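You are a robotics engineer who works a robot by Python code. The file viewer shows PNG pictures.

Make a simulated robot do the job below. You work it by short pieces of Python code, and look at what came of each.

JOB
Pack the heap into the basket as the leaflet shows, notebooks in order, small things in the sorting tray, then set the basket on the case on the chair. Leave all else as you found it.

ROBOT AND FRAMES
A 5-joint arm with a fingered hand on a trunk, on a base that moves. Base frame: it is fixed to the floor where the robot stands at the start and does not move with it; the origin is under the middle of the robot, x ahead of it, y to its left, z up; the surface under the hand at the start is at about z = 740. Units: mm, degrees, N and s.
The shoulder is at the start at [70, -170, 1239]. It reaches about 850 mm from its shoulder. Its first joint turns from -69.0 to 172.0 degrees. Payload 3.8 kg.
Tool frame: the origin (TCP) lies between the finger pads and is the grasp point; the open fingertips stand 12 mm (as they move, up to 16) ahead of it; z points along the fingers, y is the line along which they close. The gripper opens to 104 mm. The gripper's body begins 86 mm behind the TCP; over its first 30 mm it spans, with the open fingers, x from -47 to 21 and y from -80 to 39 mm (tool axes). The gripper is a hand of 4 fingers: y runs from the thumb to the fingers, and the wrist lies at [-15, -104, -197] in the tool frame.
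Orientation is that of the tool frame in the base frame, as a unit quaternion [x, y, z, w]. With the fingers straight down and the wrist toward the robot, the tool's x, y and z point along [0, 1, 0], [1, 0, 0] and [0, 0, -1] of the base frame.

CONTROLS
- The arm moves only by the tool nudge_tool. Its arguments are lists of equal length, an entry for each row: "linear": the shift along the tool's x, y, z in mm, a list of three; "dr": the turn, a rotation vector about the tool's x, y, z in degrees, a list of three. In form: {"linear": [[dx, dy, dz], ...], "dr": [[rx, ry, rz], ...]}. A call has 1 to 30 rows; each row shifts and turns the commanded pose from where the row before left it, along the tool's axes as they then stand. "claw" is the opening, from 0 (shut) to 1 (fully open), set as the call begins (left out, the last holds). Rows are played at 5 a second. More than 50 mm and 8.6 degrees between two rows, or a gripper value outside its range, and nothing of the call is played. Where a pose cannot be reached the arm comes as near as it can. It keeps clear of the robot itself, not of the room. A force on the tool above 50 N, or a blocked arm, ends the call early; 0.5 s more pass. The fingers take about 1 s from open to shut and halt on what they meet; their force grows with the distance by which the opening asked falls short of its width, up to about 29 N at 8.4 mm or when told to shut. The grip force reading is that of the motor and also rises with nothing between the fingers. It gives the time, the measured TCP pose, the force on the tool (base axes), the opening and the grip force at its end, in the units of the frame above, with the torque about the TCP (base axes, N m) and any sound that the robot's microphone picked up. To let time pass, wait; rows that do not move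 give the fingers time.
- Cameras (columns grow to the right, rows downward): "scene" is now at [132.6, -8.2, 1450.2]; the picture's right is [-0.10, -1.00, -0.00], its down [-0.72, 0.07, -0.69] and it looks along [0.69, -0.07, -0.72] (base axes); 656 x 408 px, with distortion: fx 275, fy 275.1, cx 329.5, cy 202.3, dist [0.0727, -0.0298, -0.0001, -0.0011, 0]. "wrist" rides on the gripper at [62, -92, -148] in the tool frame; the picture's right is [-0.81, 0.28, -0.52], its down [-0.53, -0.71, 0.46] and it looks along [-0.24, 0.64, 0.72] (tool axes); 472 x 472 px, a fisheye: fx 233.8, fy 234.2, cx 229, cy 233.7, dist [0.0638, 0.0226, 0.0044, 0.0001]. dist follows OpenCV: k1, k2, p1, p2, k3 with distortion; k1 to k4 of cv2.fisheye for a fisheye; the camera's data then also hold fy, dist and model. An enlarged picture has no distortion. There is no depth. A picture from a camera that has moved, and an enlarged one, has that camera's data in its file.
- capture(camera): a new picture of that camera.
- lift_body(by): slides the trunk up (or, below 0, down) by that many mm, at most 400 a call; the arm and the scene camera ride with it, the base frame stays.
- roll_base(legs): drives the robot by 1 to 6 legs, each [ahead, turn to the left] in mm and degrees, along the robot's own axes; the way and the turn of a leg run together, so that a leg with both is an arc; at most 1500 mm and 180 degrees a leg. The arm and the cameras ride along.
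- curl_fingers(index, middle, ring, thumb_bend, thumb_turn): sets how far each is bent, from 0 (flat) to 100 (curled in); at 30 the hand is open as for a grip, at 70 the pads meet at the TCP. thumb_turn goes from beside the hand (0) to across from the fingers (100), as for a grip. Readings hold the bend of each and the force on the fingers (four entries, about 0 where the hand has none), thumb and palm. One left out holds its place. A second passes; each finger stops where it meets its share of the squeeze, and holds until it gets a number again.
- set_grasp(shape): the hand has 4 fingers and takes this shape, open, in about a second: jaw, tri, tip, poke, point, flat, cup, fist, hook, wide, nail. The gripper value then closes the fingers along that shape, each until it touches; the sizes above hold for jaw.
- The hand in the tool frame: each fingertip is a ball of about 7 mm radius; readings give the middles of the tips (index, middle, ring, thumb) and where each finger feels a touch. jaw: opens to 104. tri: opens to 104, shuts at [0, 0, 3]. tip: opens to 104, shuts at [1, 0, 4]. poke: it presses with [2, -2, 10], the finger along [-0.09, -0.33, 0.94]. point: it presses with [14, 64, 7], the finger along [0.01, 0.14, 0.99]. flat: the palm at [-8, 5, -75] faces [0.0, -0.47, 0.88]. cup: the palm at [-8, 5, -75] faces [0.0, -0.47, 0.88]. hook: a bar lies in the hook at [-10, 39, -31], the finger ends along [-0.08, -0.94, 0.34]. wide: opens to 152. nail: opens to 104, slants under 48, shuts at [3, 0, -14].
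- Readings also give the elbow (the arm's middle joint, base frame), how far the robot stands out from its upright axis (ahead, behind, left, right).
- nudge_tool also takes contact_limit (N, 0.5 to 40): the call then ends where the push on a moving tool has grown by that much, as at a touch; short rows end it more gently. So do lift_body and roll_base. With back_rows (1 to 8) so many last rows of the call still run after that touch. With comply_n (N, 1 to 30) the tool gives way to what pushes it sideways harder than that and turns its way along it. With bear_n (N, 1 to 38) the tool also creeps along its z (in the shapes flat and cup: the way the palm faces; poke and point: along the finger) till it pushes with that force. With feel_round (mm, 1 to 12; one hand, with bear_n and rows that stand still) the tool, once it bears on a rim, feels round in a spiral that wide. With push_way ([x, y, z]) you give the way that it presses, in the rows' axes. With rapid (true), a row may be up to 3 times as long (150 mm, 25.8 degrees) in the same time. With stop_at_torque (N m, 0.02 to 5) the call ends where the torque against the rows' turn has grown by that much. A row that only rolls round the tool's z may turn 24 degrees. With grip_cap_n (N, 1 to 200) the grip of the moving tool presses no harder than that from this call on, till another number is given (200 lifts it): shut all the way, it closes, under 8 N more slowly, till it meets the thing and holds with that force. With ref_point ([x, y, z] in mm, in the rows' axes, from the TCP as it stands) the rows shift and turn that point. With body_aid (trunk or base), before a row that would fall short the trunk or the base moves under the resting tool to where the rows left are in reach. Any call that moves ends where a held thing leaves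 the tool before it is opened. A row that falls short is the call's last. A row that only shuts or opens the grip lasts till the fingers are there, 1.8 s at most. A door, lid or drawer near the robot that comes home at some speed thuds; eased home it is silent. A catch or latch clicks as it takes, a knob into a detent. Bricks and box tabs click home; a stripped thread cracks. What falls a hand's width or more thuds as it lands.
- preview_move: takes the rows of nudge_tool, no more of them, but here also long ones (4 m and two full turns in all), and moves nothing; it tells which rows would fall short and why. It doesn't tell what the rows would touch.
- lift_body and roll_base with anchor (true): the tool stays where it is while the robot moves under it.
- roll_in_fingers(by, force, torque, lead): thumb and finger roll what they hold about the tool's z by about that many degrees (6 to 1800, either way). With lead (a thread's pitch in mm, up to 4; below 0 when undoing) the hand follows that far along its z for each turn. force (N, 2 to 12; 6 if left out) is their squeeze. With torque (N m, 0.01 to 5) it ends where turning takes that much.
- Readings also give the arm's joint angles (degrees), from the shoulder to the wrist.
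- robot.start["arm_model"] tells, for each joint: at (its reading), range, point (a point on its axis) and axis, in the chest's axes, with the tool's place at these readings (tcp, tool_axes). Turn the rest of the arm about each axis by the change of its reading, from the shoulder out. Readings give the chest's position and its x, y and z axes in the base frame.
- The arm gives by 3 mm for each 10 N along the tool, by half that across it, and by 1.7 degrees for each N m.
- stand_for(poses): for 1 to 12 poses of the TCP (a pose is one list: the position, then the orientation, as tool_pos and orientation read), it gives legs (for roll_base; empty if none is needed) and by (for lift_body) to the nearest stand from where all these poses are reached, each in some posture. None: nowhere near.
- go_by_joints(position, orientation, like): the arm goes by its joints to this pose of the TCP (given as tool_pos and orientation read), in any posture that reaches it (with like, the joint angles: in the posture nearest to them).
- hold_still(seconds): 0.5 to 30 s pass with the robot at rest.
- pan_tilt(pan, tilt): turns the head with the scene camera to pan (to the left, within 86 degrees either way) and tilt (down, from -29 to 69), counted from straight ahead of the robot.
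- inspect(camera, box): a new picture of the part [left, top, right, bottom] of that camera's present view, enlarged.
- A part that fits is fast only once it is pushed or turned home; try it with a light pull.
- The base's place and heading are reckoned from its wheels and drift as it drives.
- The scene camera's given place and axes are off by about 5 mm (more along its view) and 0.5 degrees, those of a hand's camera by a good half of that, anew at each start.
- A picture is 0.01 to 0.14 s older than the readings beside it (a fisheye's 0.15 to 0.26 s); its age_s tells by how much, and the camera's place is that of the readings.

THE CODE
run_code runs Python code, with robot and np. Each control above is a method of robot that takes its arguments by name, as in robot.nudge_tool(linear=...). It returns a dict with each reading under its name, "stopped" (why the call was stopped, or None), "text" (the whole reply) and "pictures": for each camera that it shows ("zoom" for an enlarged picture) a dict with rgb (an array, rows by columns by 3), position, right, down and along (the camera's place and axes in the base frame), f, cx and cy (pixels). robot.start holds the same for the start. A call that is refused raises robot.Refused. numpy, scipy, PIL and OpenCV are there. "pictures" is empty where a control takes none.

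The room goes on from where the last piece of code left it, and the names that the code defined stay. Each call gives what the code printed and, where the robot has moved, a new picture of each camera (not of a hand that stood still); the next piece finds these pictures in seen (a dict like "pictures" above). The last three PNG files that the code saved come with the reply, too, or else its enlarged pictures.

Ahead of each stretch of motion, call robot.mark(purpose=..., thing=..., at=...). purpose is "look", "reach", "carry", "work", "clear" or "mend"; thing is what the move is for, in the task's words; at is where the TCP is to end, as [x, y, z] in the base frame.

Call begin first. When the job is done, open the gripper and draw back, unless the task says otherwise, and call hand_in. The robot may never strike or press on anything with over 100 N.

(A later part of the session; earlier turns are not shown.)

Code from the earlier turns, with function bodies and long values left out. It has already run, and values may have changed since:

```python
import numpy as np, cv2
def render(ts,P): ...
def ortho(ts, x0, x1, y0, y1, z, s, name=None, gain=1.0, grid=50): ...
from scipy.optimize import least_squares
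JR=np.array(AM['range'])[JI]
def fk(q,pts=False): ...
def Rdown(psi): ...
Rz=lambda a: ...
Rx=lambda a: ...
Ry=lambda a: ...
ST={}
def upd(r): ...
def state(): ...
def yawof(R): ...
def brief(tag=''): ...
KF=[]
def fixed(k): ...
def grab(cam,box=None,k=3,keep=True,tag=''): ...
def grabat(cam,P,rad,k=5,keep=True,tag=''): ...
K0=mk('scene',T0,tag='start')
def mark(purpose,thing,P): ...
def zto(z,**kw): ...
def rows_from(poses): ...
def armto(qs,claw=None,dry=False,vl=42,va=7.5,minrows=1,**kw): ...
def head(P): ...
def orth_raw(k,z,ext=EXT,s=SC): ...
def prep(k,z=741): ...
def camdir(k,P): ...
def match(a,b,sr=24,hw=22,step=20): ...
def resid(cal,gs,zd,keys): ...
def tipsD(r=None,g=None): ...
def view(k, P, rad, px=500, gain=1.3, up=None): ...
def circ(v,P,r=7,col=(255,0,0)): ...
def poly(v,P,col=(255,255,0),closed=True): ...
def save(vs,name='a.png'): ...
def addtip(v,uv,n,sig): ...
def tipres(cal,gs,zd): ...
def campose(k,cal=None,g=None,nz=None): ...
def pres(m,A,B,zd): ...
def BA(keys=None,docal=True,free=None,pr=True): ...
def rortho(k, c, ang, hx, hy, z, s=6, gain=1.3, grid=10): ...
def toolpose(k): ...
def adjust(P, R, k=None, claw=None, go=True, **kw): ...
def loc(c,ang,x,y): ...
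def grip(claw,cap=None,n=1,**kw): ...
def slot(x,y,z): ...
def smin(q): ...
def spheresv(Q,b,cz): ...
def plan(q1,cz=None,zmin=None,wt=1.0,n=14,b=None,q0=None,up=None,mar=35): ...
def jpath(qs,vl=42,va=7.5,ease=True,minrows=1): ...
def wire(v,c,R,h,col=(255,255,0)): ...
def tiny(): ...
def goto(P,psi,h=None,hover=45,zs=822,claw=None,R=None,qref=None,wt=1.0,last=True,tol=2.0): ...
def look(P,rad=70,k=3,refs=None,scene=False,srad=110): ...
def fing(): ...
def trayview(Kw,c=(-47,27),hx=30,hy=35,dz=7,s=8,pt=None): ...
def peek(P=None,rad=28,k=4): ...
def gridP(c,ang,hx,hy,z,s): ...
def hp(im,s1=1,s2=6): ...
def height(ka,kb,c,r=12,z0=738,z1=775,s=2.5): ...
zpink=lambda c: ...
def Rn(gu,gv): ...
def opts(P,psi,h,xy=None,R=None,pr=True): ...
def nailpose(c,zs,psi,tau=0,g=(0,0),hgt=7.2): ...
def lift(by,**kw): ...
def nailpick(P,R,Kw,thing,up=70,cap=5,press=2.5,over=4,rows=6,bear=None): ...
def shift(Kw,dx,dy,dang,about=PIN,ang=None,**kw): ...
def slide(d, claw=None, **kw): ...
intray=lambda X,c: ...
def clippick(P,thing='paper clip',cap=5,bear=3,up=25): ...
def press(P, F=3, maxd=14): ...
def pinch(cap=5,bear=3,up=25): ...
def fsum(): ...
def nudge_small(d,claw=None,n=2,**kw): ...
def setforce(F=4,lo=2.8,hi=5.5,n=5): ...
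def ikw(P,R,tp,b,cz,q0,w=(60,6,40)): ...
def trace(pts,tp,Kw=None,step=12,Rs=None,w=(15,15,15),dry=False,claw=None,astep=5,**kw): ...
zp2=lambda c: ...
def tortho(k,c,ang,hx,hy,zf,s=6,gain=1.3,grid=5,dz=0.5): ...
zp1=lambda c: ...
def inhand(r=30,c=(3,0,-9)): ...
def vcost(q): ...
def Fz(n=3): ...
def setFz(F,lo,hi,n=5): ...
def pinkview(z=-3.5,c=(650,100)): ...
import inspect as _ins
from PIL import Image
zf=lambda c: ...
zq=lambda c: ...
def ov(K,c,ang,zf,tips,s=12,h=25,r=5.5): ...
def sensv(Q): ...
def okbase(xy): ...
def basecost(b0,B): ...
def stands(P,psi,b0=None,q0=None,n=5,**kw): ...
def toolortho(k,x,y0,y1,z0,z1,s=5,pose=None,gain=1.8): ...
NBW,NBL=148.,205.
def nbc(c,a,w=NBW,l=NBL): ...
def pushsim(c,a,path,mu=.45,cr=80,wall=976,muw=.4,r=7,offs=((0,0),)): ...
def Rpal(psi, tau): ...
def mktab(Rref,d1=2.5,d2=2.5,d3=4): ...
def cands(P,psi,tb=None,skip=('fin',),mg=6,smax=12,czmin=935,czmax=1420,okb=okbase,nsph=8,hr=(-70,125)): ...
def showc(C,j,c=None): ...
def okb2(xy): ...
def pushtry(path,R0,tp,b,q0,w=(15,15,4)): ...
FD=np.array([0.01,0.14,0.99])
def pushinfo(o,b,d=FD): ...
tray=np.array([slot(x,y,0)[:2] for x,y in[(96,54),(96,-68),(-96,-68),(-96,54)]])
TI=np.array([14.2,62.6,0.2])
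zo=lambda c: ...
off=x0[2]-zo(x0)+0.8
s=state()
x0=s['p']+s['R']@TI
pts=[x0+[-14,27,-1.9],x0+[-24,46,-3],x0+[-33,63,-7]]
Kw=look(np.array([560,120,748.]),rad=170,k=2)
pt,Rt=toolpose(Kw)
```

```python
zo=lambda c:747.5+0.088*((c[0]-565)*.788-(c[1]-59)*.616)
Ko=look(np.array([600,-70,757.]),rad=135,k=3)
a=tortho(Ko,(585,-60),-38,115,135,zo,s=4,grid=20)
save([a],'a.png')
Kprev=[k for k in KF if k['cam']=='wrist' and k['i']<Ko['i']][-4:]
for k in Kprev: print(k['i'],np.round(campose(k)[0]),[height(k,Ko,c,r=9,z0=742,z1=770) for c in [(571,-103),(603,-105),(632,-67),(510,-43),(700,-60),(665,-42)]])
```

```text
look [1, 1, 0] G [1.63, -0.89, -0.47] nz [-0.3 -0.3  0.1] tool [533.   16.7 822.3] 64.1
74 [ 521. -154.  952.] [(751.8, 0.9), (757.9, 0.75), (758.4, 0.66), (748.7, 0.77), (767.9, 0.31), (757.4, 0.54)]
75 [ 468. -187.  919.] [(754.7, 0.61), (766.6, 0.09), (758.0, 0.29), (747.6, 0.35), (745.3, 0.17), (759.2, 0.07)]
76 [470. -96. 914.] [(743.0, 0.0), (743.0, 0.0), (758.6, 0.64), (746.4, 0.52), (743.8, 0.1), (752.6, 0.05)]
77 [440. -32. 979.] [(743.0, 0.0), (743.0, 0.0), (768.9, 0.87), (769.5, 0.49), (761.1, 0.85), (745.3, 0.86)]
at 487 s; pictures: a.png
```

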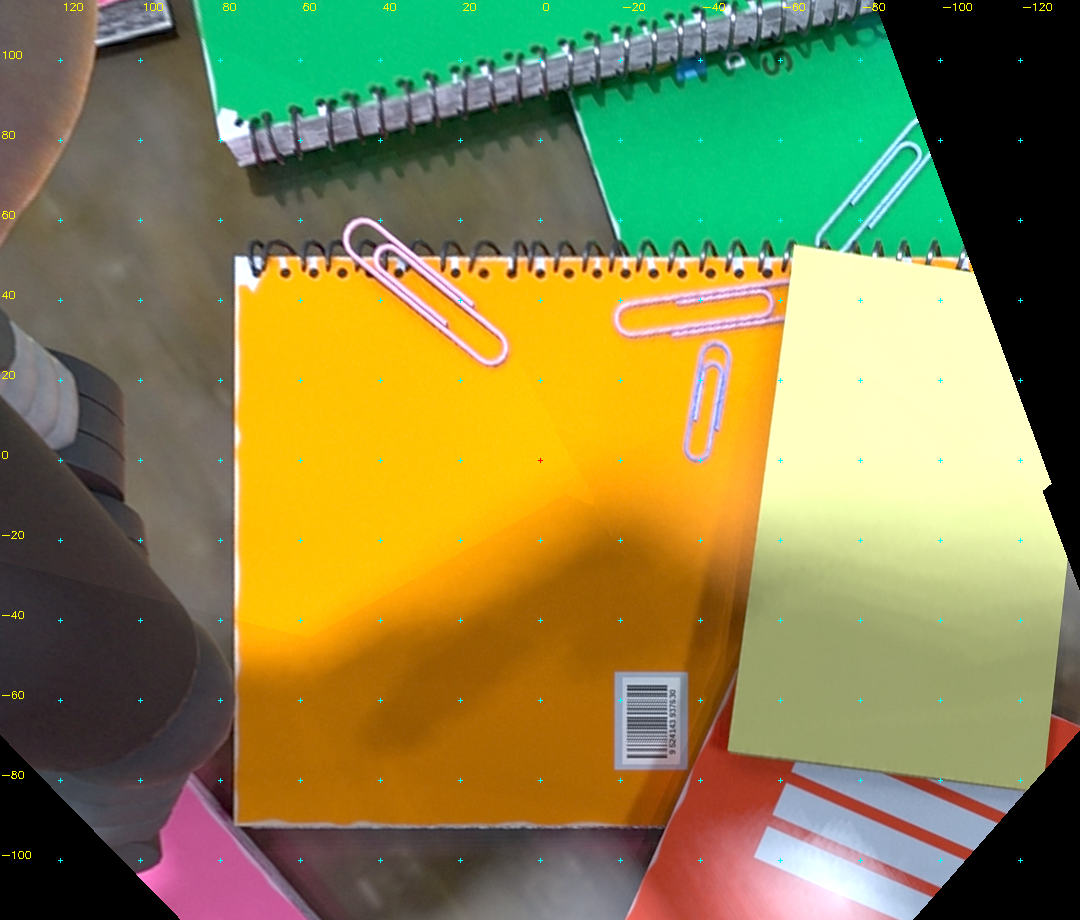

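```python
import math
def push1(c,a,pts,mu=.42,cr=65.,r=7.,ds=3.,W=NBW,L=NBL):
    # quasi-static one-point pushing; returns rows (px,py,cx,cy,a)
    cx,cy=c;a=math.radians(a);out=[];px,py=pts[0][:2]
    for q in pts[1:]:
        n=max(1,int(math.ceil(math.hypot(q[0]-px,q[1]-py)/ds)));dx,dy=(q[0]-px)/n,(q[1]-py)/n
        for i in range(n):
            px+=dx;py+=dy;ca,sa=math.cos(a),math.sin(a);lx=(px-cx)*ca+(py-cy)*sa;ly=-(px-cx)*sa+(py-cy)*ca
            qx=min(max(lx,-W/2),W/2);qy=min(max(ly,-L/2),L/2);ex,ey=qx-lx,qy-ly;d=math.hypot(ex,ey)
            if 1e-9<d<r:
                nx,ny=ex/d,ey/d;pen=r-d;vx=dx*ca+dy*sa;vy=-dx*sa+dy*ca;vn=vx*nx+vy*ny;vt=-vx*ny+vy*nx;vt*=min(1,pen/vn) if vn>1e-9 else 0
                m11=1+qy*qy/cr**2;m22=1+qx*qx/cr**2;m12=-qx*qy/cr**2;ux,uy=pen*nx-vt*ny,pen*ny+vt*nx;det=m11*m22-m12*m12
                fx,fy=(m22*ux-m12*uy)/det,(m11*uy-m12*ux)/det;fn=fx*nx+fy*ny;ft=-fx*ny+fy*nx
                if abs(ft)>mu*fn:
                    t=math.copysign(mu,ft);fx,fy=nx-t*ny,ny+t*nx;k=pen/((m11*fx+m12*fy)*nx+(m12*fx+m22*fy)*ny);fx*=k;fy*=k
                cx+=fx*ca-fy*sa;cy+=fx*sa+fy*ca;a+=(qx*fy-qy*fx)/cr**2
            out.append((px,py,cx,cy,math.degrees(a)))
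    return np.array(out)
def polyd(A,B):
    # signed distance (separating axes) between convex polygons; A: (n,4,2), B: (m,2)
    best=np.full(len(A),-1e9);Bn=np.broadcast_to(B,(len(A),)+B.shape)
    for X,Y in((A,Bn),(Bn,A)):
        E=np.roll(X,-1,1)-X;N=np.stack([E[...,1],-E[...,0]],-1);N=N/np.linalg.norm(N,axis=-1,keepdims=True)
        px=np.einsum('nij,nkj->nik',N,X);py=np.einsum('nij,nkj->nik',N,Y);best=np.maximum(best,np.maximum(py.min(2)-px.max(2),px.min(2)-py.max(2)).max(1))
    return best
def nbcv(C,A,w=NBW,l=NBL):
    t=np.radians(A);ca,sa=np.cos(t)[:,None],np.sin(t)[:,None];x=np.array([1,1,-1,-1])*w/2;y=np.array([1,-1,-1,1])*l/2
    return np.stack([C[:,:1]+ca*x-sa*y,C[:,1:2]+sa*x+ca*y],-1)
def stickroll(c,a,lx,ly,nrm,ds,phis,cr=65.):
    # contact fixed at (lx,ly); force at angle phi from the inward normal; returns finger points and poses
    c=np.array(c,float);a=np.radians(a);P=[];X=[]
    for i in range(len(phis)+1):
        R=np.array([[np.cos(a),-np.sin(a)],[np.sin(a),np.cos(a)]]);P.append(c+R@[lx-7*np.cos(nrm),ly-7*np.sin(nrm)]);X.append(np.r_[c,np.degrees(a)])
        if i==len(phis): break
        f=np.array([np.cos(nrm+phis[i]),np.sin(nrm+phis[i])]);w=(lx*f[1]-ly*f[0])/cr**2*ds;am=a+w/2
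        c=c+np.array([[np.cos(am),-np.sin(am)],[np.sin(am),np.cos(am)]])@f*ds;a+=w
    return np.array(P),np.array(X)
def planpush(c,a,face,goal,wg,obs,off=None,mar=12,pmax=17,K=7,L0=None,offmax=None,cr=65.,pr=True):
    # face: outward normal of the pushed side in the notebook frame (0 spiral,180 open,90,-90 ends)
    nrm=np.radians(face+180);hw=NBW/2 if face in(0,180) else NBL/2;hl=(NBL/2 if face in(0,180) else NBW/2)-18;hl=hl if offmax is None else offmax;N=40
    def roll(x):
        o=hl*np.tanh(x[0]) if off is None else off;l=loc((0,0),face,hw,o);ph=np.radians(pmax)*np.tanh(np.interp(np.linspace(0,K-1,N),np.arange(K),x[2:]))
        return stickroll(c,a,l[0],l[1],nrm,abs(x[1])*100/N,ph,cr)+(o,ph)
    def f(x):
        P,X,o,ph=roll(x);r=[(X[-1]-goal)*wg,np.diff(x[2:])*.7,x[2:]*.5,[x[1]*.5]];A=nbcv(X[:,:2],X[:,2]);F=nbcv(P,X[:,2],14,14)
        for B in obs:
            d0=polyd(A[:1],B)[0];r.append(np.maximum(0,np.minimum(mar,d0+np.arange(N+1)*1.5)-polyd(A,B))*.5);r.append(np.maximum(0,5-polyd(F,B))*.5)
        return np.concatenate(r)
    L0=np.hypot(*(np.array(goal[:2])-c))/100 if L0 is None else L0;best=None
    for o0 in((-.3,0,.3) if off is None else (0,)):
        for p0 in(-.3,.3):
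            s=least_squares(f,np.r_[o0,L0,np.full(K,0.)+p0*np.linspace(1,0,K)*.5],max_nfev=40)
            if best is None or s.cost<best.cost: best=s
    P,X,o,ph=roll(best.x);A=nbcv(X[:,:2],X[:,2])
    if pr: print('cost %.1f off %.1f end'%(best.cost,o),np.round(X[-1]),'phi',np.round(np.degrees(ph[::5])),'clear',[round(polyd(A,B).min()) for B in obs])
    return P,X,o
def drawplan(Ps,Xs,obs,name='a.png'):
    im=np.full((900,1300,3),255,np.uint8);T=lambda p:(int(680-p[1]),int(1000-p[0]))
    def pl(B,col): cv2.polylines(im,[np.array([T(p) for p in B])],True,col,1)
    cv2.line(im,T((220,-620)),T((220,680)),(0,0,0),1)
    for B in obs: pl(B,(200,0,0))
    for P,X in zip(Ps,Xs):
        for A in nbcv(X[::5,:2],X[::5,2]): pl(A,(0,120,200))
        for p in P: cv2.circle(im,T(p),2,(0,150,0),-1)
    Image.fromarray(im).save(name)
OB=dict(tray=tray,red=nbc((424,-31),-151.5),orange=nbc(loc((585,-60),-38,-18,-26.2),-38),leaf=np.array([[395,553],[835,553],[835,760],[395,760.]]),crim=nbc((870,15),-20))
cp=loc((571,133),94.4,2.2,0);print(np.round(OB['red']))
P,X,off=planpush(cp,94.4,-90,[238,450,55],[1,.05,.15],list(OB.values()));print(np.round(P[::5]),np.round(X[::5]))
drawplan([P],[X],OB.values())
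```

```text
[[ 408. -156.]
 [ 310.   24.]
 [ 440.   94.]
 [ 538.  -86.]]
cost 218.4 off -37.7 end [238. 565.  28.] phi [ 12. -17. -17. -17. -17. -17. -17. -17.] clear [24, -10, -1, 58, 124]
[[683. 106.]
 [598.  88.]
 [535. 123.]
 [475. 165.]
 [420. 212.]
 [370. 265.]
 [326. 323.]
 [288. 385.]
 [257. 451.]] [[571. 135.  94.]
 [507. 158.  71.]
 [451. 203.  66.]
 [400. 252.  60.]
 [354. 307.  54.]
 [315. 367.  47.]
 [282. 430.  41.]
 [256. 497.  35.]
 [238. 565.  28.]]
at 487 s; pictures: a.png
```

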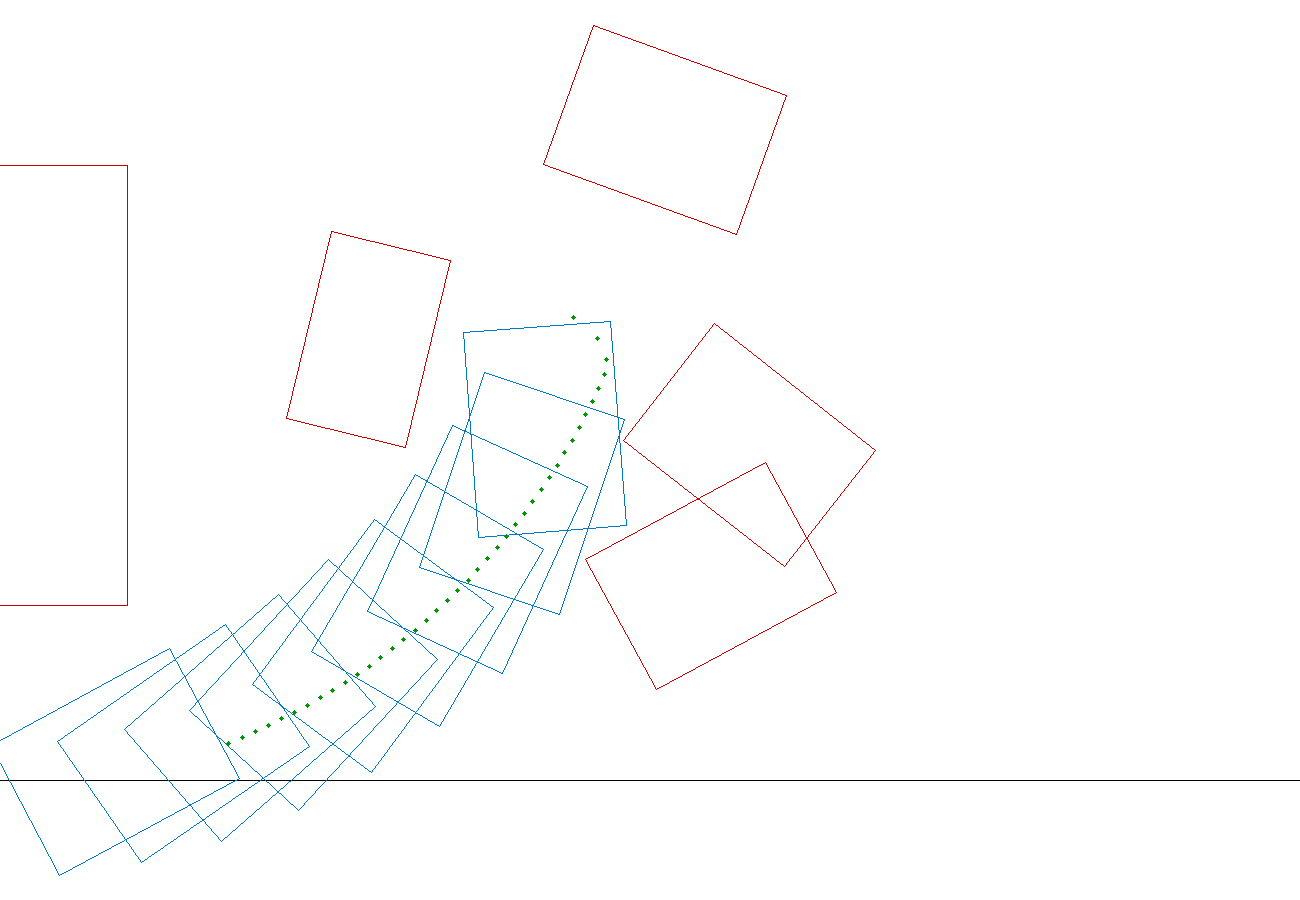

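```python
ph1=[(503,42),(503,105)]
o1=push1(cp,94.4,ph1);c2,a2=o1[-1,2:4],o1[-1,4];print(np.round(o1[-1]),np.round(nbc(c2,a2)))
P,X,off=planpush(c2,a2,-90,[238,440,58],[1,.05,.15],list(OB.values()),pmax=14);print(np.round(P[::5]),np.round(X[::5]))
b=state()['b'].copy()
def z3(P,z=747.8): return np.c_[np.array(P,float),np.full(len(P),z)]
for ps in (30,60,90,120):
    for pit,rl in ((0,0),(8,-5),(-8,0)):
        R0=Rx(rl)@Ry(-pit)@Rdown(ps);o=pushtry(z3(P[::5]),R0,TI,b,[-58,65,70,25,60],w=(15,15,3))
        if o is None: continue
        i=pushinfo(o,b);print(ps,pit,rl,np.round(o[0][0]),np.round(o[0][-1]),'cz%.0f'%o[1],i[0][::2],i[1][::2],'err%.1f'%o[2][:,3].max())
```

```text
[503. 105. 587. 168.  76.] [[505. 264.]
 [704. 216.]
 [669.  72.]
 [470. 120.]]
cost 2.7 off -7.5 end [238. 436.  57.] phi [ 4.  3.  1. -1. -4. -5. -6. -7.] clear [18, 36, 19, 109, 134]
[[692. 135.]
 [630. 131.]
 [571. 142.]
 [519. 166.]
 [474. 200.]
 [435. 241.]
 [399. 284.]
 [364. 328.]
 [326. 371.]] [[587. 168.  76.]
 [533. 183.  66.]
 [483. 208.  57.]
 [438. 241.  51.]
 [397. 279.  48.]
 [358. 319.  48.]
 [320. 360.  50.]
 [280. 399.  54.]
 [238. 436.  57.]]
30 0 0 [-45.  58.  83. -15.  83.] [-37.   0. 117. -43.   3.] cz1313 [[7, 5], [1, 7], [1, 6], [3, 7], [2, 8]] [30, 65, 60, 54, 60] err0.1
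30 8 -5 [ 3. 30.  7. 20. 36.] [-23.   1.  76. -17. -11.] cz1472 [[15, 0], [18, 12], [10, 3], [9, 3], [8, 4]] [31, 50, 58, 64, 71] err0.2
30 -8 0 [-59.  75.  88. -11. 105.] [-37.  -0. 126. -57.  13.] cz1278 [[-1, 5], [-8, 8], [-9, 6], [-3, 6], [-4, 7]] [30, 72, 69, 41, 51] err0.2
60 0 0 [-53.  70.  72.  17.  72.] [-39.   1. 127. -51.   1.] cz1268 [[4, 7], [-2, 9], [-3, 8], [4, 7], [3, 7]] [60, 88, 92, 59, 62] err0.1
60 8 -5 [-49.  65.  76.   5.  61.] [-36.   1. 123. -51. -13.] cz1292 [[11, 2], [6, 3], [7, 2], [10, 3], [9, 3]] [60, 88, 81, 68, 73] err0.1
60 -8 0 [-58.  77.  70.  25.  83.] [-37.  -0. 132. -63.  11.] cz1246 [[-4, 7], [-10, 9], [-11, 10], [-1, 7], [-3, 7]] [60, 88, 94, 46, 53] err0.1
90 0 0 [-58.  84.  58.  48.  61.] [-65. 146. 129.  -8. 144.] cz1191 [[-1, 8], [-9, 12], [-14, 16], [-8, 7], [-25, -20]] [90, 117, 124, 124, 80] err36.1
90 8 -5 [-59.  83.  66.  33.  55.] [-36.   1. 136. -64. -15.] cz1229 [[7, 3], [-1, 10], [-5, 14], [11, 4], [10, 3]] [90, 115, 119, 73, 75] err0.4
90 -8 0 [-60.  88.  53.  60.  69.] [-62. 146. 133.  -9. 145.] cz1154 [[-8, 8], [-16, 12], [-22, 15], [-18, 6], [-26, -19]] [90, 117, 126, 133, 80] err16.1
120 0 0 [-63.  98.  42.  79.  47.] [-51. 120. 134.  -4.  65.] cz1088 [[-5, 7], [-21, 15], [-30, 14], [-21, -1], [-6, 6]] [120, 138, 149, 175, 130] err0.4
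120 -8 0 [-62. 101.  31.  97.  55.] [-41. 129. 122.  32.  63.] cz1006 [[-12, 7], [-32, 12], [-43, 5], [-31, -4], [-17, 3]] [120, 145, 162, -179, 151] err0.5
at 487 s; pictures: none, as the robot has not moved
```

```python
def dense(pts,step):
    pts=np.array(pts,float);steps=np.broadcast_to(step,len(pts)-1);X=[pts[0]]
    for a,b_,st in zip(pts[:-1],pts[1:],steps):
        n=max(1,int(np.ceil(np.linalg.norm(b_-a)/st-1e-6)));X+=[a+(b_-a)*t for t in np.linspace(0,1,n+1)[1:]]
    return np.array(X)
def resamp(P,step):
    P=np.array(P,float);L=np.r_[0,np.cumsum(np.linalg.norm(np.diff(P,axis=0),axis=1))];n=max(1,int(np.ceil(L[-1]/step)));w=np.ones(n)
    if n>=4: w=np.ones(n+1);w[[0,-1]]=.5
    t=np.r_[0,np.cumsum(w)]/w.sum()*L[-1];return np.array([np.interp(t,L,P[:,j]) for j in range(P.shape[1])]).T
def fsolve(X,tp,b,cz,q0,dv=None,want=(0,0),wd=12.,wq=.03,x0off=None):
    # X: desk-frame points for tool point tp; keeps tool vector dv near the vertical
    dv=FD if dv is None else dv;C=Rz(b[2]);q=np.array(q0,float);Q=[];inc=[];er=0;wv=C.T@np.r_[np.sin(np.radians(want)),0]
    for P in X:
        pr=C.T@(P-[b[0],b[1],cz]);qp=q
        def f(q):
            p,R=fk(q);return np.r_[(p+R@tp-pr)*3,((R@dv)[:2]-wv[:2])*wd,(q-qp)*wq,np.maximum(0,8-np.minimum(q-JR[:,0],JR[:,1]-q))*.3]
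        q=least_squares(f,np.clip(q,JR[:,0]+1.1,JR[:,1]-1.1),bounds=(JR[:,0]+1,JR[:,1]-1)).x;Q.append(q);p,R=fk(q);er=max(er,np.linalg.norm(p+R@tp-pr));inc.append(np.r_[np.degrees(np.arcsin((C@R@dv)[:2])),yawof(C@R)])
    return np.array(Q),np.array(inc),er
def fgo(pts,tp,Kw=None,step=14,dry=False,raw=False,claw=None,dv=None,want=(0,0),wd=12.,wq=.03,**kw):
    # tool point tp through desk-frame points (xy corrected by the wrist picture, z as read)
    s=state();pm,Rm=fk(s['q']);C=Rz(s['b'][2]);xm=C@(pm+Rm@tp)+[s['b'][0],s['b'][1],s['cz']];x0=s['p']+s['R']@tp
    if Kw is not None: pt,Rt=toolpose(Kw);x0=np.r_[(pt+Rt@tp)[:2],x0[2]]
    X=np.vstack([x0,pts]);X=X if raw else dense(X,step)
    Q,inc,er=fsolve(X[1:]-x0+xm,tp,s['b'],s['cz'],s['q'],dv,want,wd,wq);Q=np.vstack([s['q'],Q])
    lin,dr=rows_from([fk(q) for q in Q]);ma=max(np.linalg.norm(d) for d in dr);ml=max(np.linalg.norm(d) for d in lin)
    print('fgo rows',len(lin),'incl',np.round(inc[:,:2].min(0)),np.round(inc[:,:2].max(0)),'yaw',np.round(inc[[0,-1],2]),'err %.1f'%er,'q',np.round(Q[-1]),'dq %.1f ang %.1f lin %.0f'%(np.abs(np.diff(Q,axis=0)).max(),ma,ml))
    t=robot.preview_move(linear=lin[:30],dr=dr[:30])['text']
    if dry: print(t[:200]);return Q
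    assert t.startswith('every row') and er<1.5 and ma<8.5,t
    if claw is not None: kw['claw']=float(claw)
    for i in range(0,len(lin),30):
        r=upd(robot.nudge_tool(linear=lin[i:i+30],dr=dr[i:i+30],**kw))
        if r['stopped']: break
    return r
s=state()
full=np.vstack([dense([[546,80,775],[503,42,765],[503,42,747.8],[503,105,747.8],[503,100,770],[700,135,770],[700,135,747.8]],20),resamp(z3(P),20)])
for cz in (1343,1310,1280):
    Q,inc,er=fsolve(full,TI,b,cz,s['q']);print(cz,'err %.1f'%er,'dq',np.abs(np.diff(Q,axis=0)).max().round(1));print(np.round(np.c_[Q,inc][::5]).astype(int).tolist())
```

```text
1343 err 0.0 dq 8.3
[[-62, 61, 78, 21, 48, 1, 5, 78], [-62, 53, 80, 18, 42, 1, 4, 74], [-63, 59, 86, 15, 43, 1, 5, 80], [-58, 63, 87, -1, 67, 1, 1, 57], [-45, 56, 86, -23, 85, 7, 3, 24], [-32, 44, 88, -48, 91, 7, 0, -2], [-44, 43, 102, -49, 88, 1, 0, 7], [-49, 40, 107, -37, 62, -1, 0, 36], [-44, 26, 113, -43, 39, 0, 0, 45], [-36, 10, 114, -50, 16, 0, 0, 54]]
1310 err 0.0 dq 8.6
[[-64, 67, 74, 36, 42, -1, 9, 92], [-64, 59, 76, 32, 37, 0, 9, 87], [-65, 65, 81, 31, 37, -1, 10, 95], [-61, 70, 78, 22, 54, 1, 5, 81], [-56, 71, 85, -6, 87, 2, 2, 42], [-48, 60, 87, -19, 86, 6, 3, 28], [-58, 63, 102, -27, 87, -1, -1, 34], [-56, 52, 112, -32, 66, -1, 0, 45], [-47, 30, 120, -48, 44, 0, 0, 45], [-38, 11, 122, -55, 18, 0, 0, 53]]
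1280 err 0.0 dq 35.9
[[-65, 71, 69, 47, 38, -3, 12, 101], [-65, 62, 72, 44, 33, -2, 14, 96], [-65, 68, 76, 44, 33, -4, 16, 103], [-63, 76, 73, 36, 47, 0, 7, 95], [-59, 78, 73, 20, 72, 1, 2, 69], [-59, 75, 83, -1, 88, 1, 1, 47], [-61, 73, 81, 21, 54, 1, 5, 84], [-64, 72, 97, 10, 46, 0, 6, 92], [-50, 35, 126, -50, 48, 0, 1, 46], [-39, 13, 128, -61, 20, 0, 0, 53]]
at 487 s; pictures: none, as the robot has not moved
```

```python
mark('work','pink notebook',[490,45,750])
fgo([[503,41,state()['p'][2]-3]],TI,Kw=Ko,step=22)
s=state();lift(748-(s['p']+s['R']@TI)[2],contact_limit=3);brief();fing()
s=state();x0=s['p']+s['R']@TI;print(x0)
fgo([[503,105,748],[503,100,772],[600,118,778],[704,135,772]],TI,step=[13,14,32,28]);brief()
Kw=look(np.array([590,165,747.]),rad=150,k=2);pt,Rt=toolpose(Kw);print(pt+Rt@TI)
save([rortho(Kw,c2,a2,110,140,746.5,3,1.3,20)],'a.png')
```

```text
fgo rows 3 incl [1. 3.] [1. 5.] yaw [68. 75.] err 0.0 q [-62.  52.  77.  22.  42.] dq 4.8 ang 4.6 lin 17
 stop: None p [498.  -21.2 750.1] yaw 74.8 z [-0.5 -3. ] b [ 46.1 145.   62.3] cz 1341.1 q [-61.9  52.2  76.4  22.2  41.3] F [0.1, -0.4, 0.4] w 96.0 gf 0.1 
  ff [0.1, 0.1, 0.0, 0.0, 0.1, 0.1] touch None tips [13.7, 61.6, 0.3] [18.1, 30.2, -27.1]
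[500.7  42.8 746.5]
fgo rows 15 incl [1. 1.] [8. 6.] yaw [75. 22.] err 0.0 q [-41.  55.  84. -23.  85.] dq 10.1 ang 13.0 lin 24
Traceback (most recent call last):
  File "code172", line 5, in <module>
    fgo([[503,105,748],[503,100,772],[600,118,778],[704,135,772]],TI,step=[13,14,32,28]);brief()
    ~~~^^^^^^^^^^^^^^^^^^^^^^^^^^^^^^^^^^^^^^^^^^^^^^^^^^^^^^^^^^^^^^^^^^^^^^^^^^^^^^^^^
  File "code171", line 29, in fgo
    assert t.startswith('every row') and er<1.5 and ma<8.5,t
           ^^^^^^^^^^^^^^^^^^^^^^^^^^^^^^^^^^^^^^^^^^^^^^^
AssertionError: every row is in reach
fingertips at the last pose, as now bent (base frame): [[709.0, -96.0, 773.0], [640.0, -123.0, 828.0], [638.0, -138.0, 833.0], [677.0, -94.0, 799.0]]
at 493 s; pictures: scene, wrist
```

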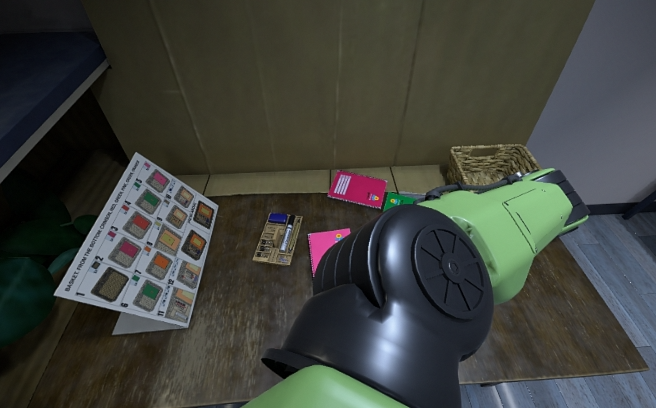

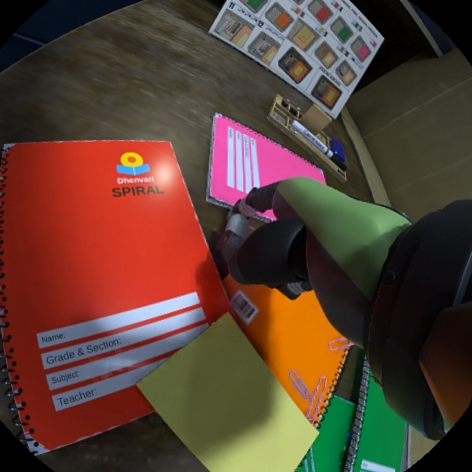

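```python
def subdiv(Q,va=7.0,vl=45):
    out=[Q[0]]
    for a,b_ in zip(Q[:-1],Q[1:]):
        l,d=rows_from([fk(a),fk(b_)]);n=int(np.ceil(max(np.linalg.norm(d[0])/va,np.linalg.norm(l[0])/vl,np.abs(b_-a).max()/9,1e-6)));out+=[a+(b_-a)*t for t in np.linspace(0,1,n+1)[1:]]
    return np.array(out)
src=_ins.getsource(fgo).replace("Q=np.vstack([s['q'],Q])","Q=subdiv(np.vstack([s['q'],Q]))")
exec(src)
fgo([[503,105,747.5],[503,100,772],[600,118,778],[704,135,772]],TI,step=[13,14,32,28]);brief()
Kw=look(np.array([590,165,747.]),rad=150,k=2);pt,Rt=toolpose(Kw);print(pt+Rt@TI)
save([rortho(Kw,c2,a2,110,140,746.5,3,1.3,20)],'a.png')
```

```text
fgo rows 22 incl [1. 1.] [8. 6.] yaw [75. 22.] err 0.0 q [-41.  55.  84. -23.  85.] dq 6.1 ang 6.5 lin 22
 stop: None p [653.5  97.8 771.5] yaw 21.5 z [ 1.3 -0.1] b [ 45.8 145.   62.3] cz 1341.3 q [-41.2  55.1  83.5 -23.4  85. ] F [-0.4, -0.7, 0.0] w 96.0 gf 0.0 
look [84, 21, 0] G [1.62, -0.93, -0.47] nz [-0.3 -0.5 -0.3] tool [652.5  97.6 770.3] 21.6
[705.4 133.9 771.3]
at 498 s; pictures: scene, wrist, a.png
```

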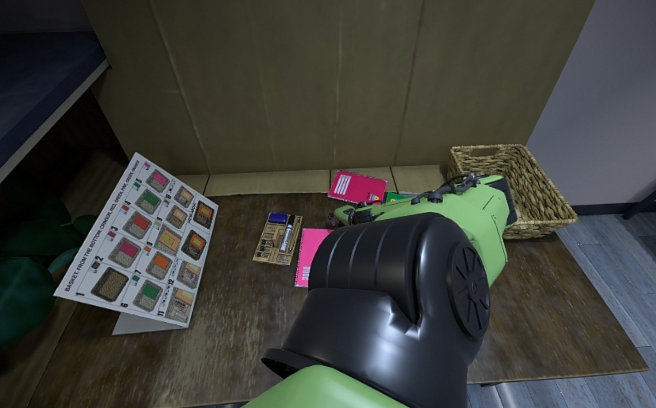

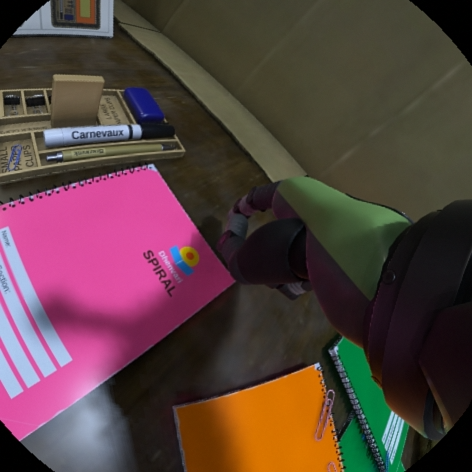

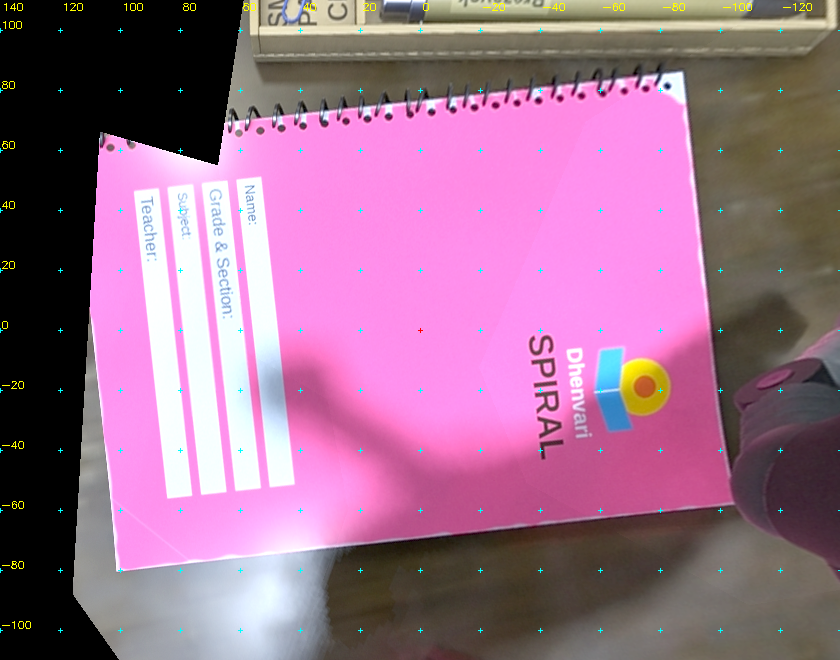

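```python
from scipy.ndimage import map_coordinates
from scipy.optimize import minimize
def nbfit(K,c,a,z=746.5,w=143.5,l=205.,rng=(25,14),show=True,s=2,zf=None,xo=-2.25):
    # c,a: guess of centre (spiral included) and spiral normal; returns the same, fitted
    h=165;P=gridP(c,0,h,h,0,s);P[...,2]=z if zf is None else zf(np.moveaxis(P,-1,0));im=render(fixed(K),P).astype(float);ok=im.sum(-1)>0
    ch=im/(im.sum(-1,keepdims=True)+20);ix=lambda X:[(h-(X[...,0]-c[0]))*s,(h-(X[...,1]-c[1]))*s]
    g=np.array([loc(c,a,x*w/148,y*l/205) for x in range(-50,51,10) for y in range(-75,76,10)]);i,j=[np.round(t).astype(int) for t in ix(g)];sm=ch[i,j][ok[i,j]]
    sat=np.linalg.norm(sm-1/3,axis=1);ref=np.median(sm[sat>=np.median(sat)],0);d=ref-ref.mean();dd=ch-ch.mean(-1,keepdims=True)
    cs=(dd@d)/(np.linalg.norm(dd,axis=-1)*np.linalg.norm(d)+1e-9);M=np.clip((cs-.9)/.06,0,1)*np.clip((np.linalg.norm(dd,axis=-1)/np.linalg.norm(d)-.25)/.25,0,1)*np.clip((im.max(-1)-35)/30,0,1)*ok
    E=[];N=[]
    for t in np.linspace(-.95,.95,60): E+=[(w/2,t*l/2),(-w/2,t*l/2)];N+=[(1,0),(-1,0)]
    for t in np.linspace(-.95,.95,42): E+=[(t*w/2,l/2),(t*w/2,-l/2)];N+=[(0,1),(0,-1)]
    E=np.array(E)+[xo,0];N=np.array(N,float);okf=ok.astype(float)
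    def sc(x,Mb,e):
        R=Rz(a+x[2])[:2,:2];A=(E-N*(e+.7))@R.T+c+x[:2];B=(E+N*(e-.7))@R.T+c+x[:2];v=map_coordinates(okf,ix(B),order=0)
        return -np.mean((map_coordinates(Mb,ix(A),order=1)-map_coordinates(Mb,ix(B),order=1))*v)
    M8=cv2.GaussianBlur(M,(0,0),4*s);best=min(((sc(np.array([x,y,t]),M8,7),x,y,t) for x in np.arange(-rng[0],rng[0]+1,5) for y in np.arange(-rng[0],rng[0]+1,5) for t in np.arange(-rng[1],rng[1]+1,3.5)))
    x=np.array(best[1:],float)
    for sg,e in((3,4),(1,2)):
        Mb=cv2.GaussianBlur(M,(0,0),sg*s);r=minimize(sc,x,args=(Mb,e),method='Nelder-Mead',options=dict(initial_simplex=x+np.vstack([np.zeros(3),np.eye(3)*sg]),xatol=.05,fatol=1e-4));x=r.x
    c1,a1=np.array(c)+x[:2],a+x[2];print('nbfit',np.round(c1,1),'%.1f score %.2f'%(a1,-r.fun))
    if show:
        v=(255*np.clip(im/255*1.3,0,1)**.7).astype(np.uint8).copy();q=nbc(loc(c1,a1,xo,0),a1,w,l);i,j=ix(q);cv2.polylines(v,[np.round(np.c_[j,i]*8).astype(np.int32)],True,(0,255,255),1,cv2.LINE_AA,3)
        cv2.line(v,(0,int((h-(220-c[0]))*s)),(int(2*h*s),int((h-(220-c[0]))*s)),(255,255,0),1);save([v],'a.png')
    return c1,a1
cp,ap=nbfit(Kw,loc(c2,a2,5,7),82.3)
P,X,off=planpush(cp,ap,-90,[238,440,58],[1,.05,.15],list(OB.values()),pmax=14,cr=80);print(np.round(P[::5]),np.round(X[::5]))
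drawplan([P],[X],OB.values(),'b.png')
```

```text
nbfit [582.1 174. ] 82.5 score 0.65
cost 3.1 off -13.8 end [238. 434.  56.] phi [  6.   5.   2.  -3.  -7.  -9. -10. -10.] clear [7, 28, 19, 113, 135]
[[689. 146.]
 [626. 132.]
 [563. 135.]
 [509. 156.]
 [464. 189.]
 [426. 230.]
 [391. 274.]
 [357. 318.]
 [321. 361.]] [[582. 174.  82.]
 [527. 181.  70.]
 [475. 201.  60.]
 [429. 232.  53.]
 [389. 270.  50.]
 [351. 311.  50.]
 [314. 353.  51.]
 [277. 394.  54.]
 [238. 434.  56.]]
at 498 s; pictures: a.png, b.png
```

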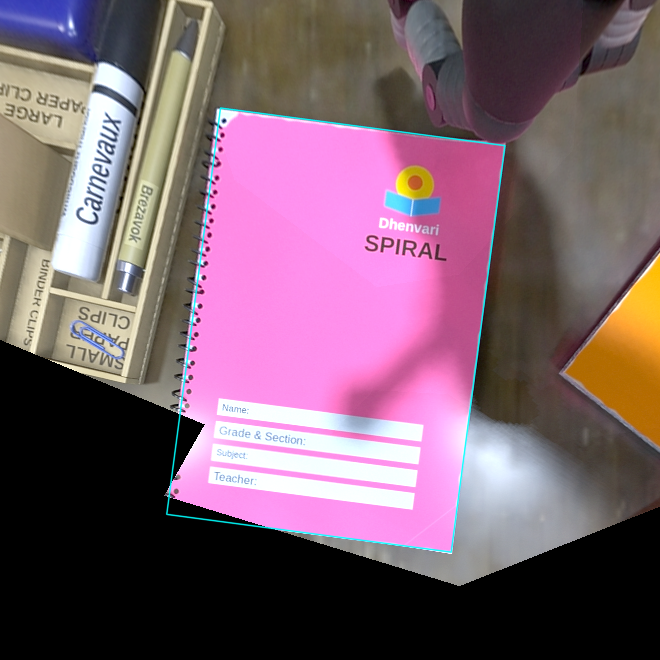

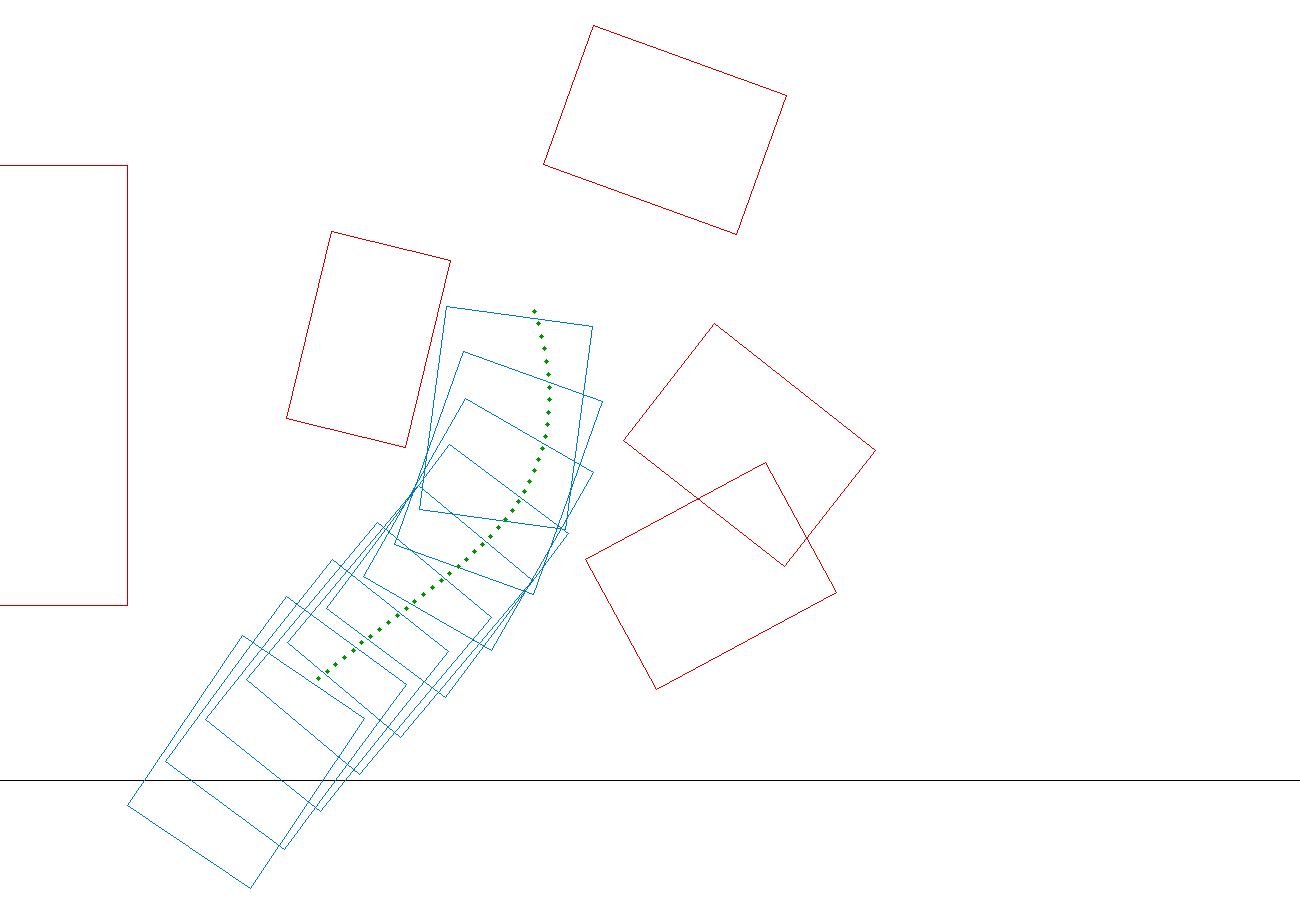

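```python
ZP=747.6
def pushrun(c,a,face,goal,wg,obs,P,X,leg=110,stopu=320,cr=80,first=True,Kw=None,pmax=14,nmax=5,z=746.5,zp=ZP,**kw):
    for it in range(nmax):
        L=np.r_[0,np.cumsum(np.hypot(*np.diff(P,axis=0).T))];n=min(len(P)-1,int(np.searchsorted(L,leg)))
        if X[:n+1,0].min()<stopu: n=int(np.argmax(X[:,0]<stopu))
        if n<1: break
        seg=resamp(z3(P[:n+1],zp),15)
        if first:
            d=seg[0]-seg[1];d/=np.linalg.norm(d);s=state();zn=(s['p']+s['R']@TI)[2];st=seg[0]+d*9
            seg=np.vstack([dense([st+[0,0,max(zn-zp-8,8)],st],9),seg]);first=False
        else: seg=seg[1:]
        fgo(seg,TI,Kw=Kw,raw=True,**kw);print('   F',ST['r']['force'],ST['r']['finger forces'][0])
        Kw=look(np.r_[X[n,:2],z],rad=150,k=1.6);pt,Rt=toolpose(Kw);f=(pt+Rt@TI)
        c,a=nbfit(Kw,X[n,:2],X[n,2],z=z);l=Rz(-(a+face))[:2,:2]@(f[:2]-c);print('   pred',np.round(X[n],1),'finger',np.round(f,1),'local',np.round(l,1))
        hw=NBW/2 if face in(0,180) else NBL/2
        if abs(l[0]-hw-7)>5: print('contact lost');break
        P,X,off=planpush(c,a,face,goal,wg,obs,off=l[1],pmax=pmax,cr=cr)
        P=P+(f[:2]-P[0])
        if c[0]<stopu+12: break
    return c,a,P,X,Kw
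mark('carry','pink notebook',[290,300,750])
cp,ap,P,X,Kw=pushrun(cp,ap,-90,[238,440,58],[1,.05,.15],list(OB.values()),P,X,Kw=Kw,stopu=335)
brief();print(np.round(P[::8]),np.round(X[::8]))
```

```text
fgo rows 18 incl [ 0. -3.] [9. 3.] yaw [ 15. -17.] err 0.0 q [-36.  36. 105. -70. 100.] dq 5.4 ang 6.7 lin 16
   F [-0.3, 0.4, 0.4] 0.5
look [121, 52, 72] G [1.69, -0.7, -0.49] nz [ 3.1 -0.6  0.6] tool [514.7 136.3 758.2] -17.3
nbfit [482.7 185.7] 67.2 score 0.60
   pred [485.3 196.5  61.8] finger [578.1 131.4 749.6] local [109.  -13.1]
cost 3.2 off -13.1 end [238. 439.  52.] phi [  7.   2.   2.   1.  -6. -10. -12. -12.] clear [35, 11, 22, 113, 242]
fgo rows 15 incl [-3.  0.] [-0.  2.] yaw [-17. -78.] err 0.0 q [ -16.   16.  102. -108.  142.] dq 4.2 ang 6.7 lin 15
   F [0.7, -0.7, -0.4] 0.7
look [208, 171, 141] G [1.71, -0.84, -0.48] nz [-0.3 -0.5 -0.5] tool [434.5 216.  758.2] -78.4
nbfit [383.8 240. ] 55.0 score 0.53
   pred [389.  238.6  49.4] finger [460.8 158.5 747. ] local [109.8 -22.6]
cost 3.4 off -22.6 end [238. 419.  49.] phi [ -6.  -8. -10. -11. -12. -12. -12. -12.] clear [51, 30, 145, 130, 342]
fgo rows 7 incl [-1.  3.] [1. 7.] yaw [-79. -93.] err 0.0 q [ -13.    9.  104. -111.  156.] dq 3.0 ang 3.3 lin 12
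   F [-0.4, -0.5, -0.7] 0.4
look [175, 161, 176] G [1.69, -0.81, -0.48] nz [-0.3  0.5  0.1] tool [390.5 267.8 765.5] -93.3
nbfit [330.  294.6] 51.4 score 0.53
   pred [332.  294.3  49.9] finger [401.2 206.7 748.7] local [110.4 -24.2]
cost 3.6 off -24.2 end [238. 415.  47.] phi [-10. -11. -11. -12. -12. -12. -12. -12.] clear [97, 105, 225, 134, 408]
 stop: None p [389.9 267.  765.6] yaw -93.3 z [ 0.5 15.1] b [ 45.9 145.1  62.2] cz 1341.3 q [ -12.9    8.7  103.9 -110.9  155.8] F [-0.4, -0.5, -0.7] w 0.1 gf 0.1 
[[401. 207.]
 [380. 228.]
 [359. 251.]
 [340. 275.]
 [321. 299.]
 [303. 323.]] [[330. 295.  51.]
 [310. 318.  50.]
 [292. 342.  49.]
 [273. 366.  48.]
 [256. 391.  48.]
 [238. 415.  47.]]
at 508 s; pictures: scene, wrist, a.png
```

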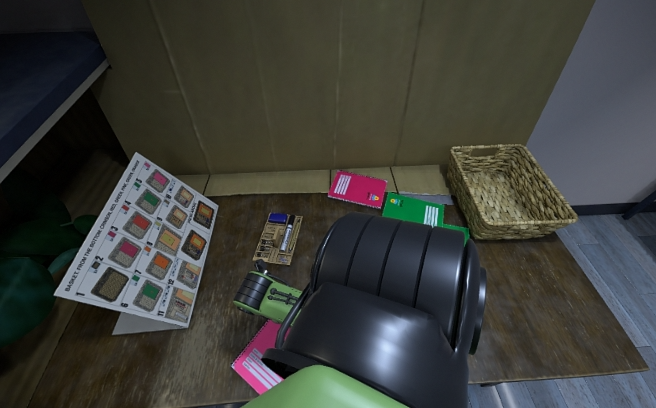

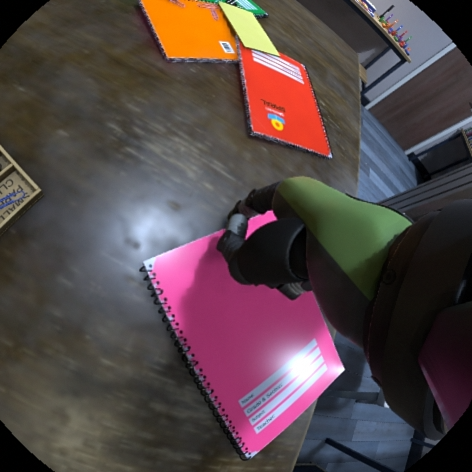

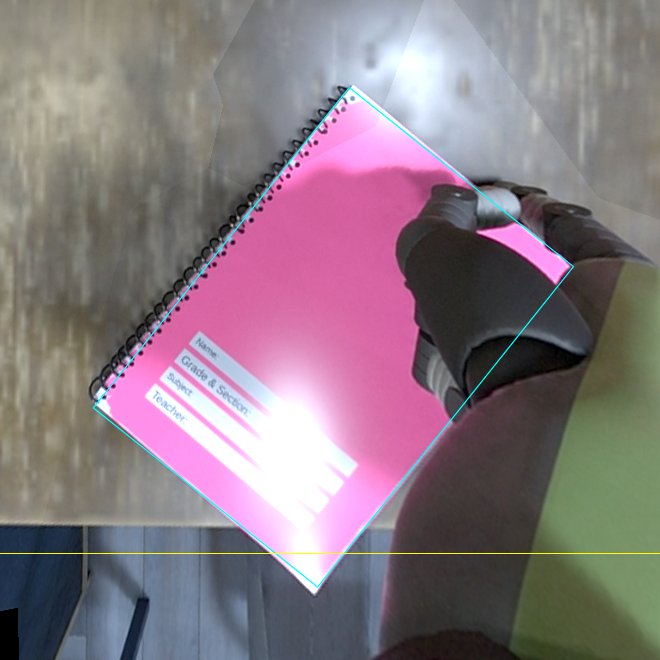

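```python
Ke=grab('wrist',None,2,keep=False)
a=ortho(fixed(Ke),180,300,-150,560,739.5,1.8,None,gain=1.5,grid=10000)
b_=ortho(fixed(K0),180,300,-150,560,739.5,1.8,None,gain=1.5,grid=10000)
ks=grab('scene',[100,330,656,408],3,keep=False)
c_=ortho(fixed(ks),180,300,-640,70,739.5,1.8,None,gain=1.5,grid=10000)
for im,y1 in((a,560),(b_,560),(c_,70)):
    for u in (220,230,240): 
        for x in range(0,im.shape[1],90): cv2.line(im,(x,int((300-u)*1.8)),(x+12,int((300-u)*1.8)),(255,255,0),1)
    for x in range(0,im.shape[1],90): cv2.putText(im,'%d'%(y1-x/1.8),(x,12),0,.4,(255,255,0),1)
Image.fromarray(np.vstack([a,b_,c_])).save('a.png')
Ke2=grabat('wrist',[231,400,739.5],45,5,keep=False);save([rortho(Ke2,(230,410),0,25,50,739.5,10,1.5,5)],'b.png')
```

```text
at 508 s; pictures: a.png, b.png
```

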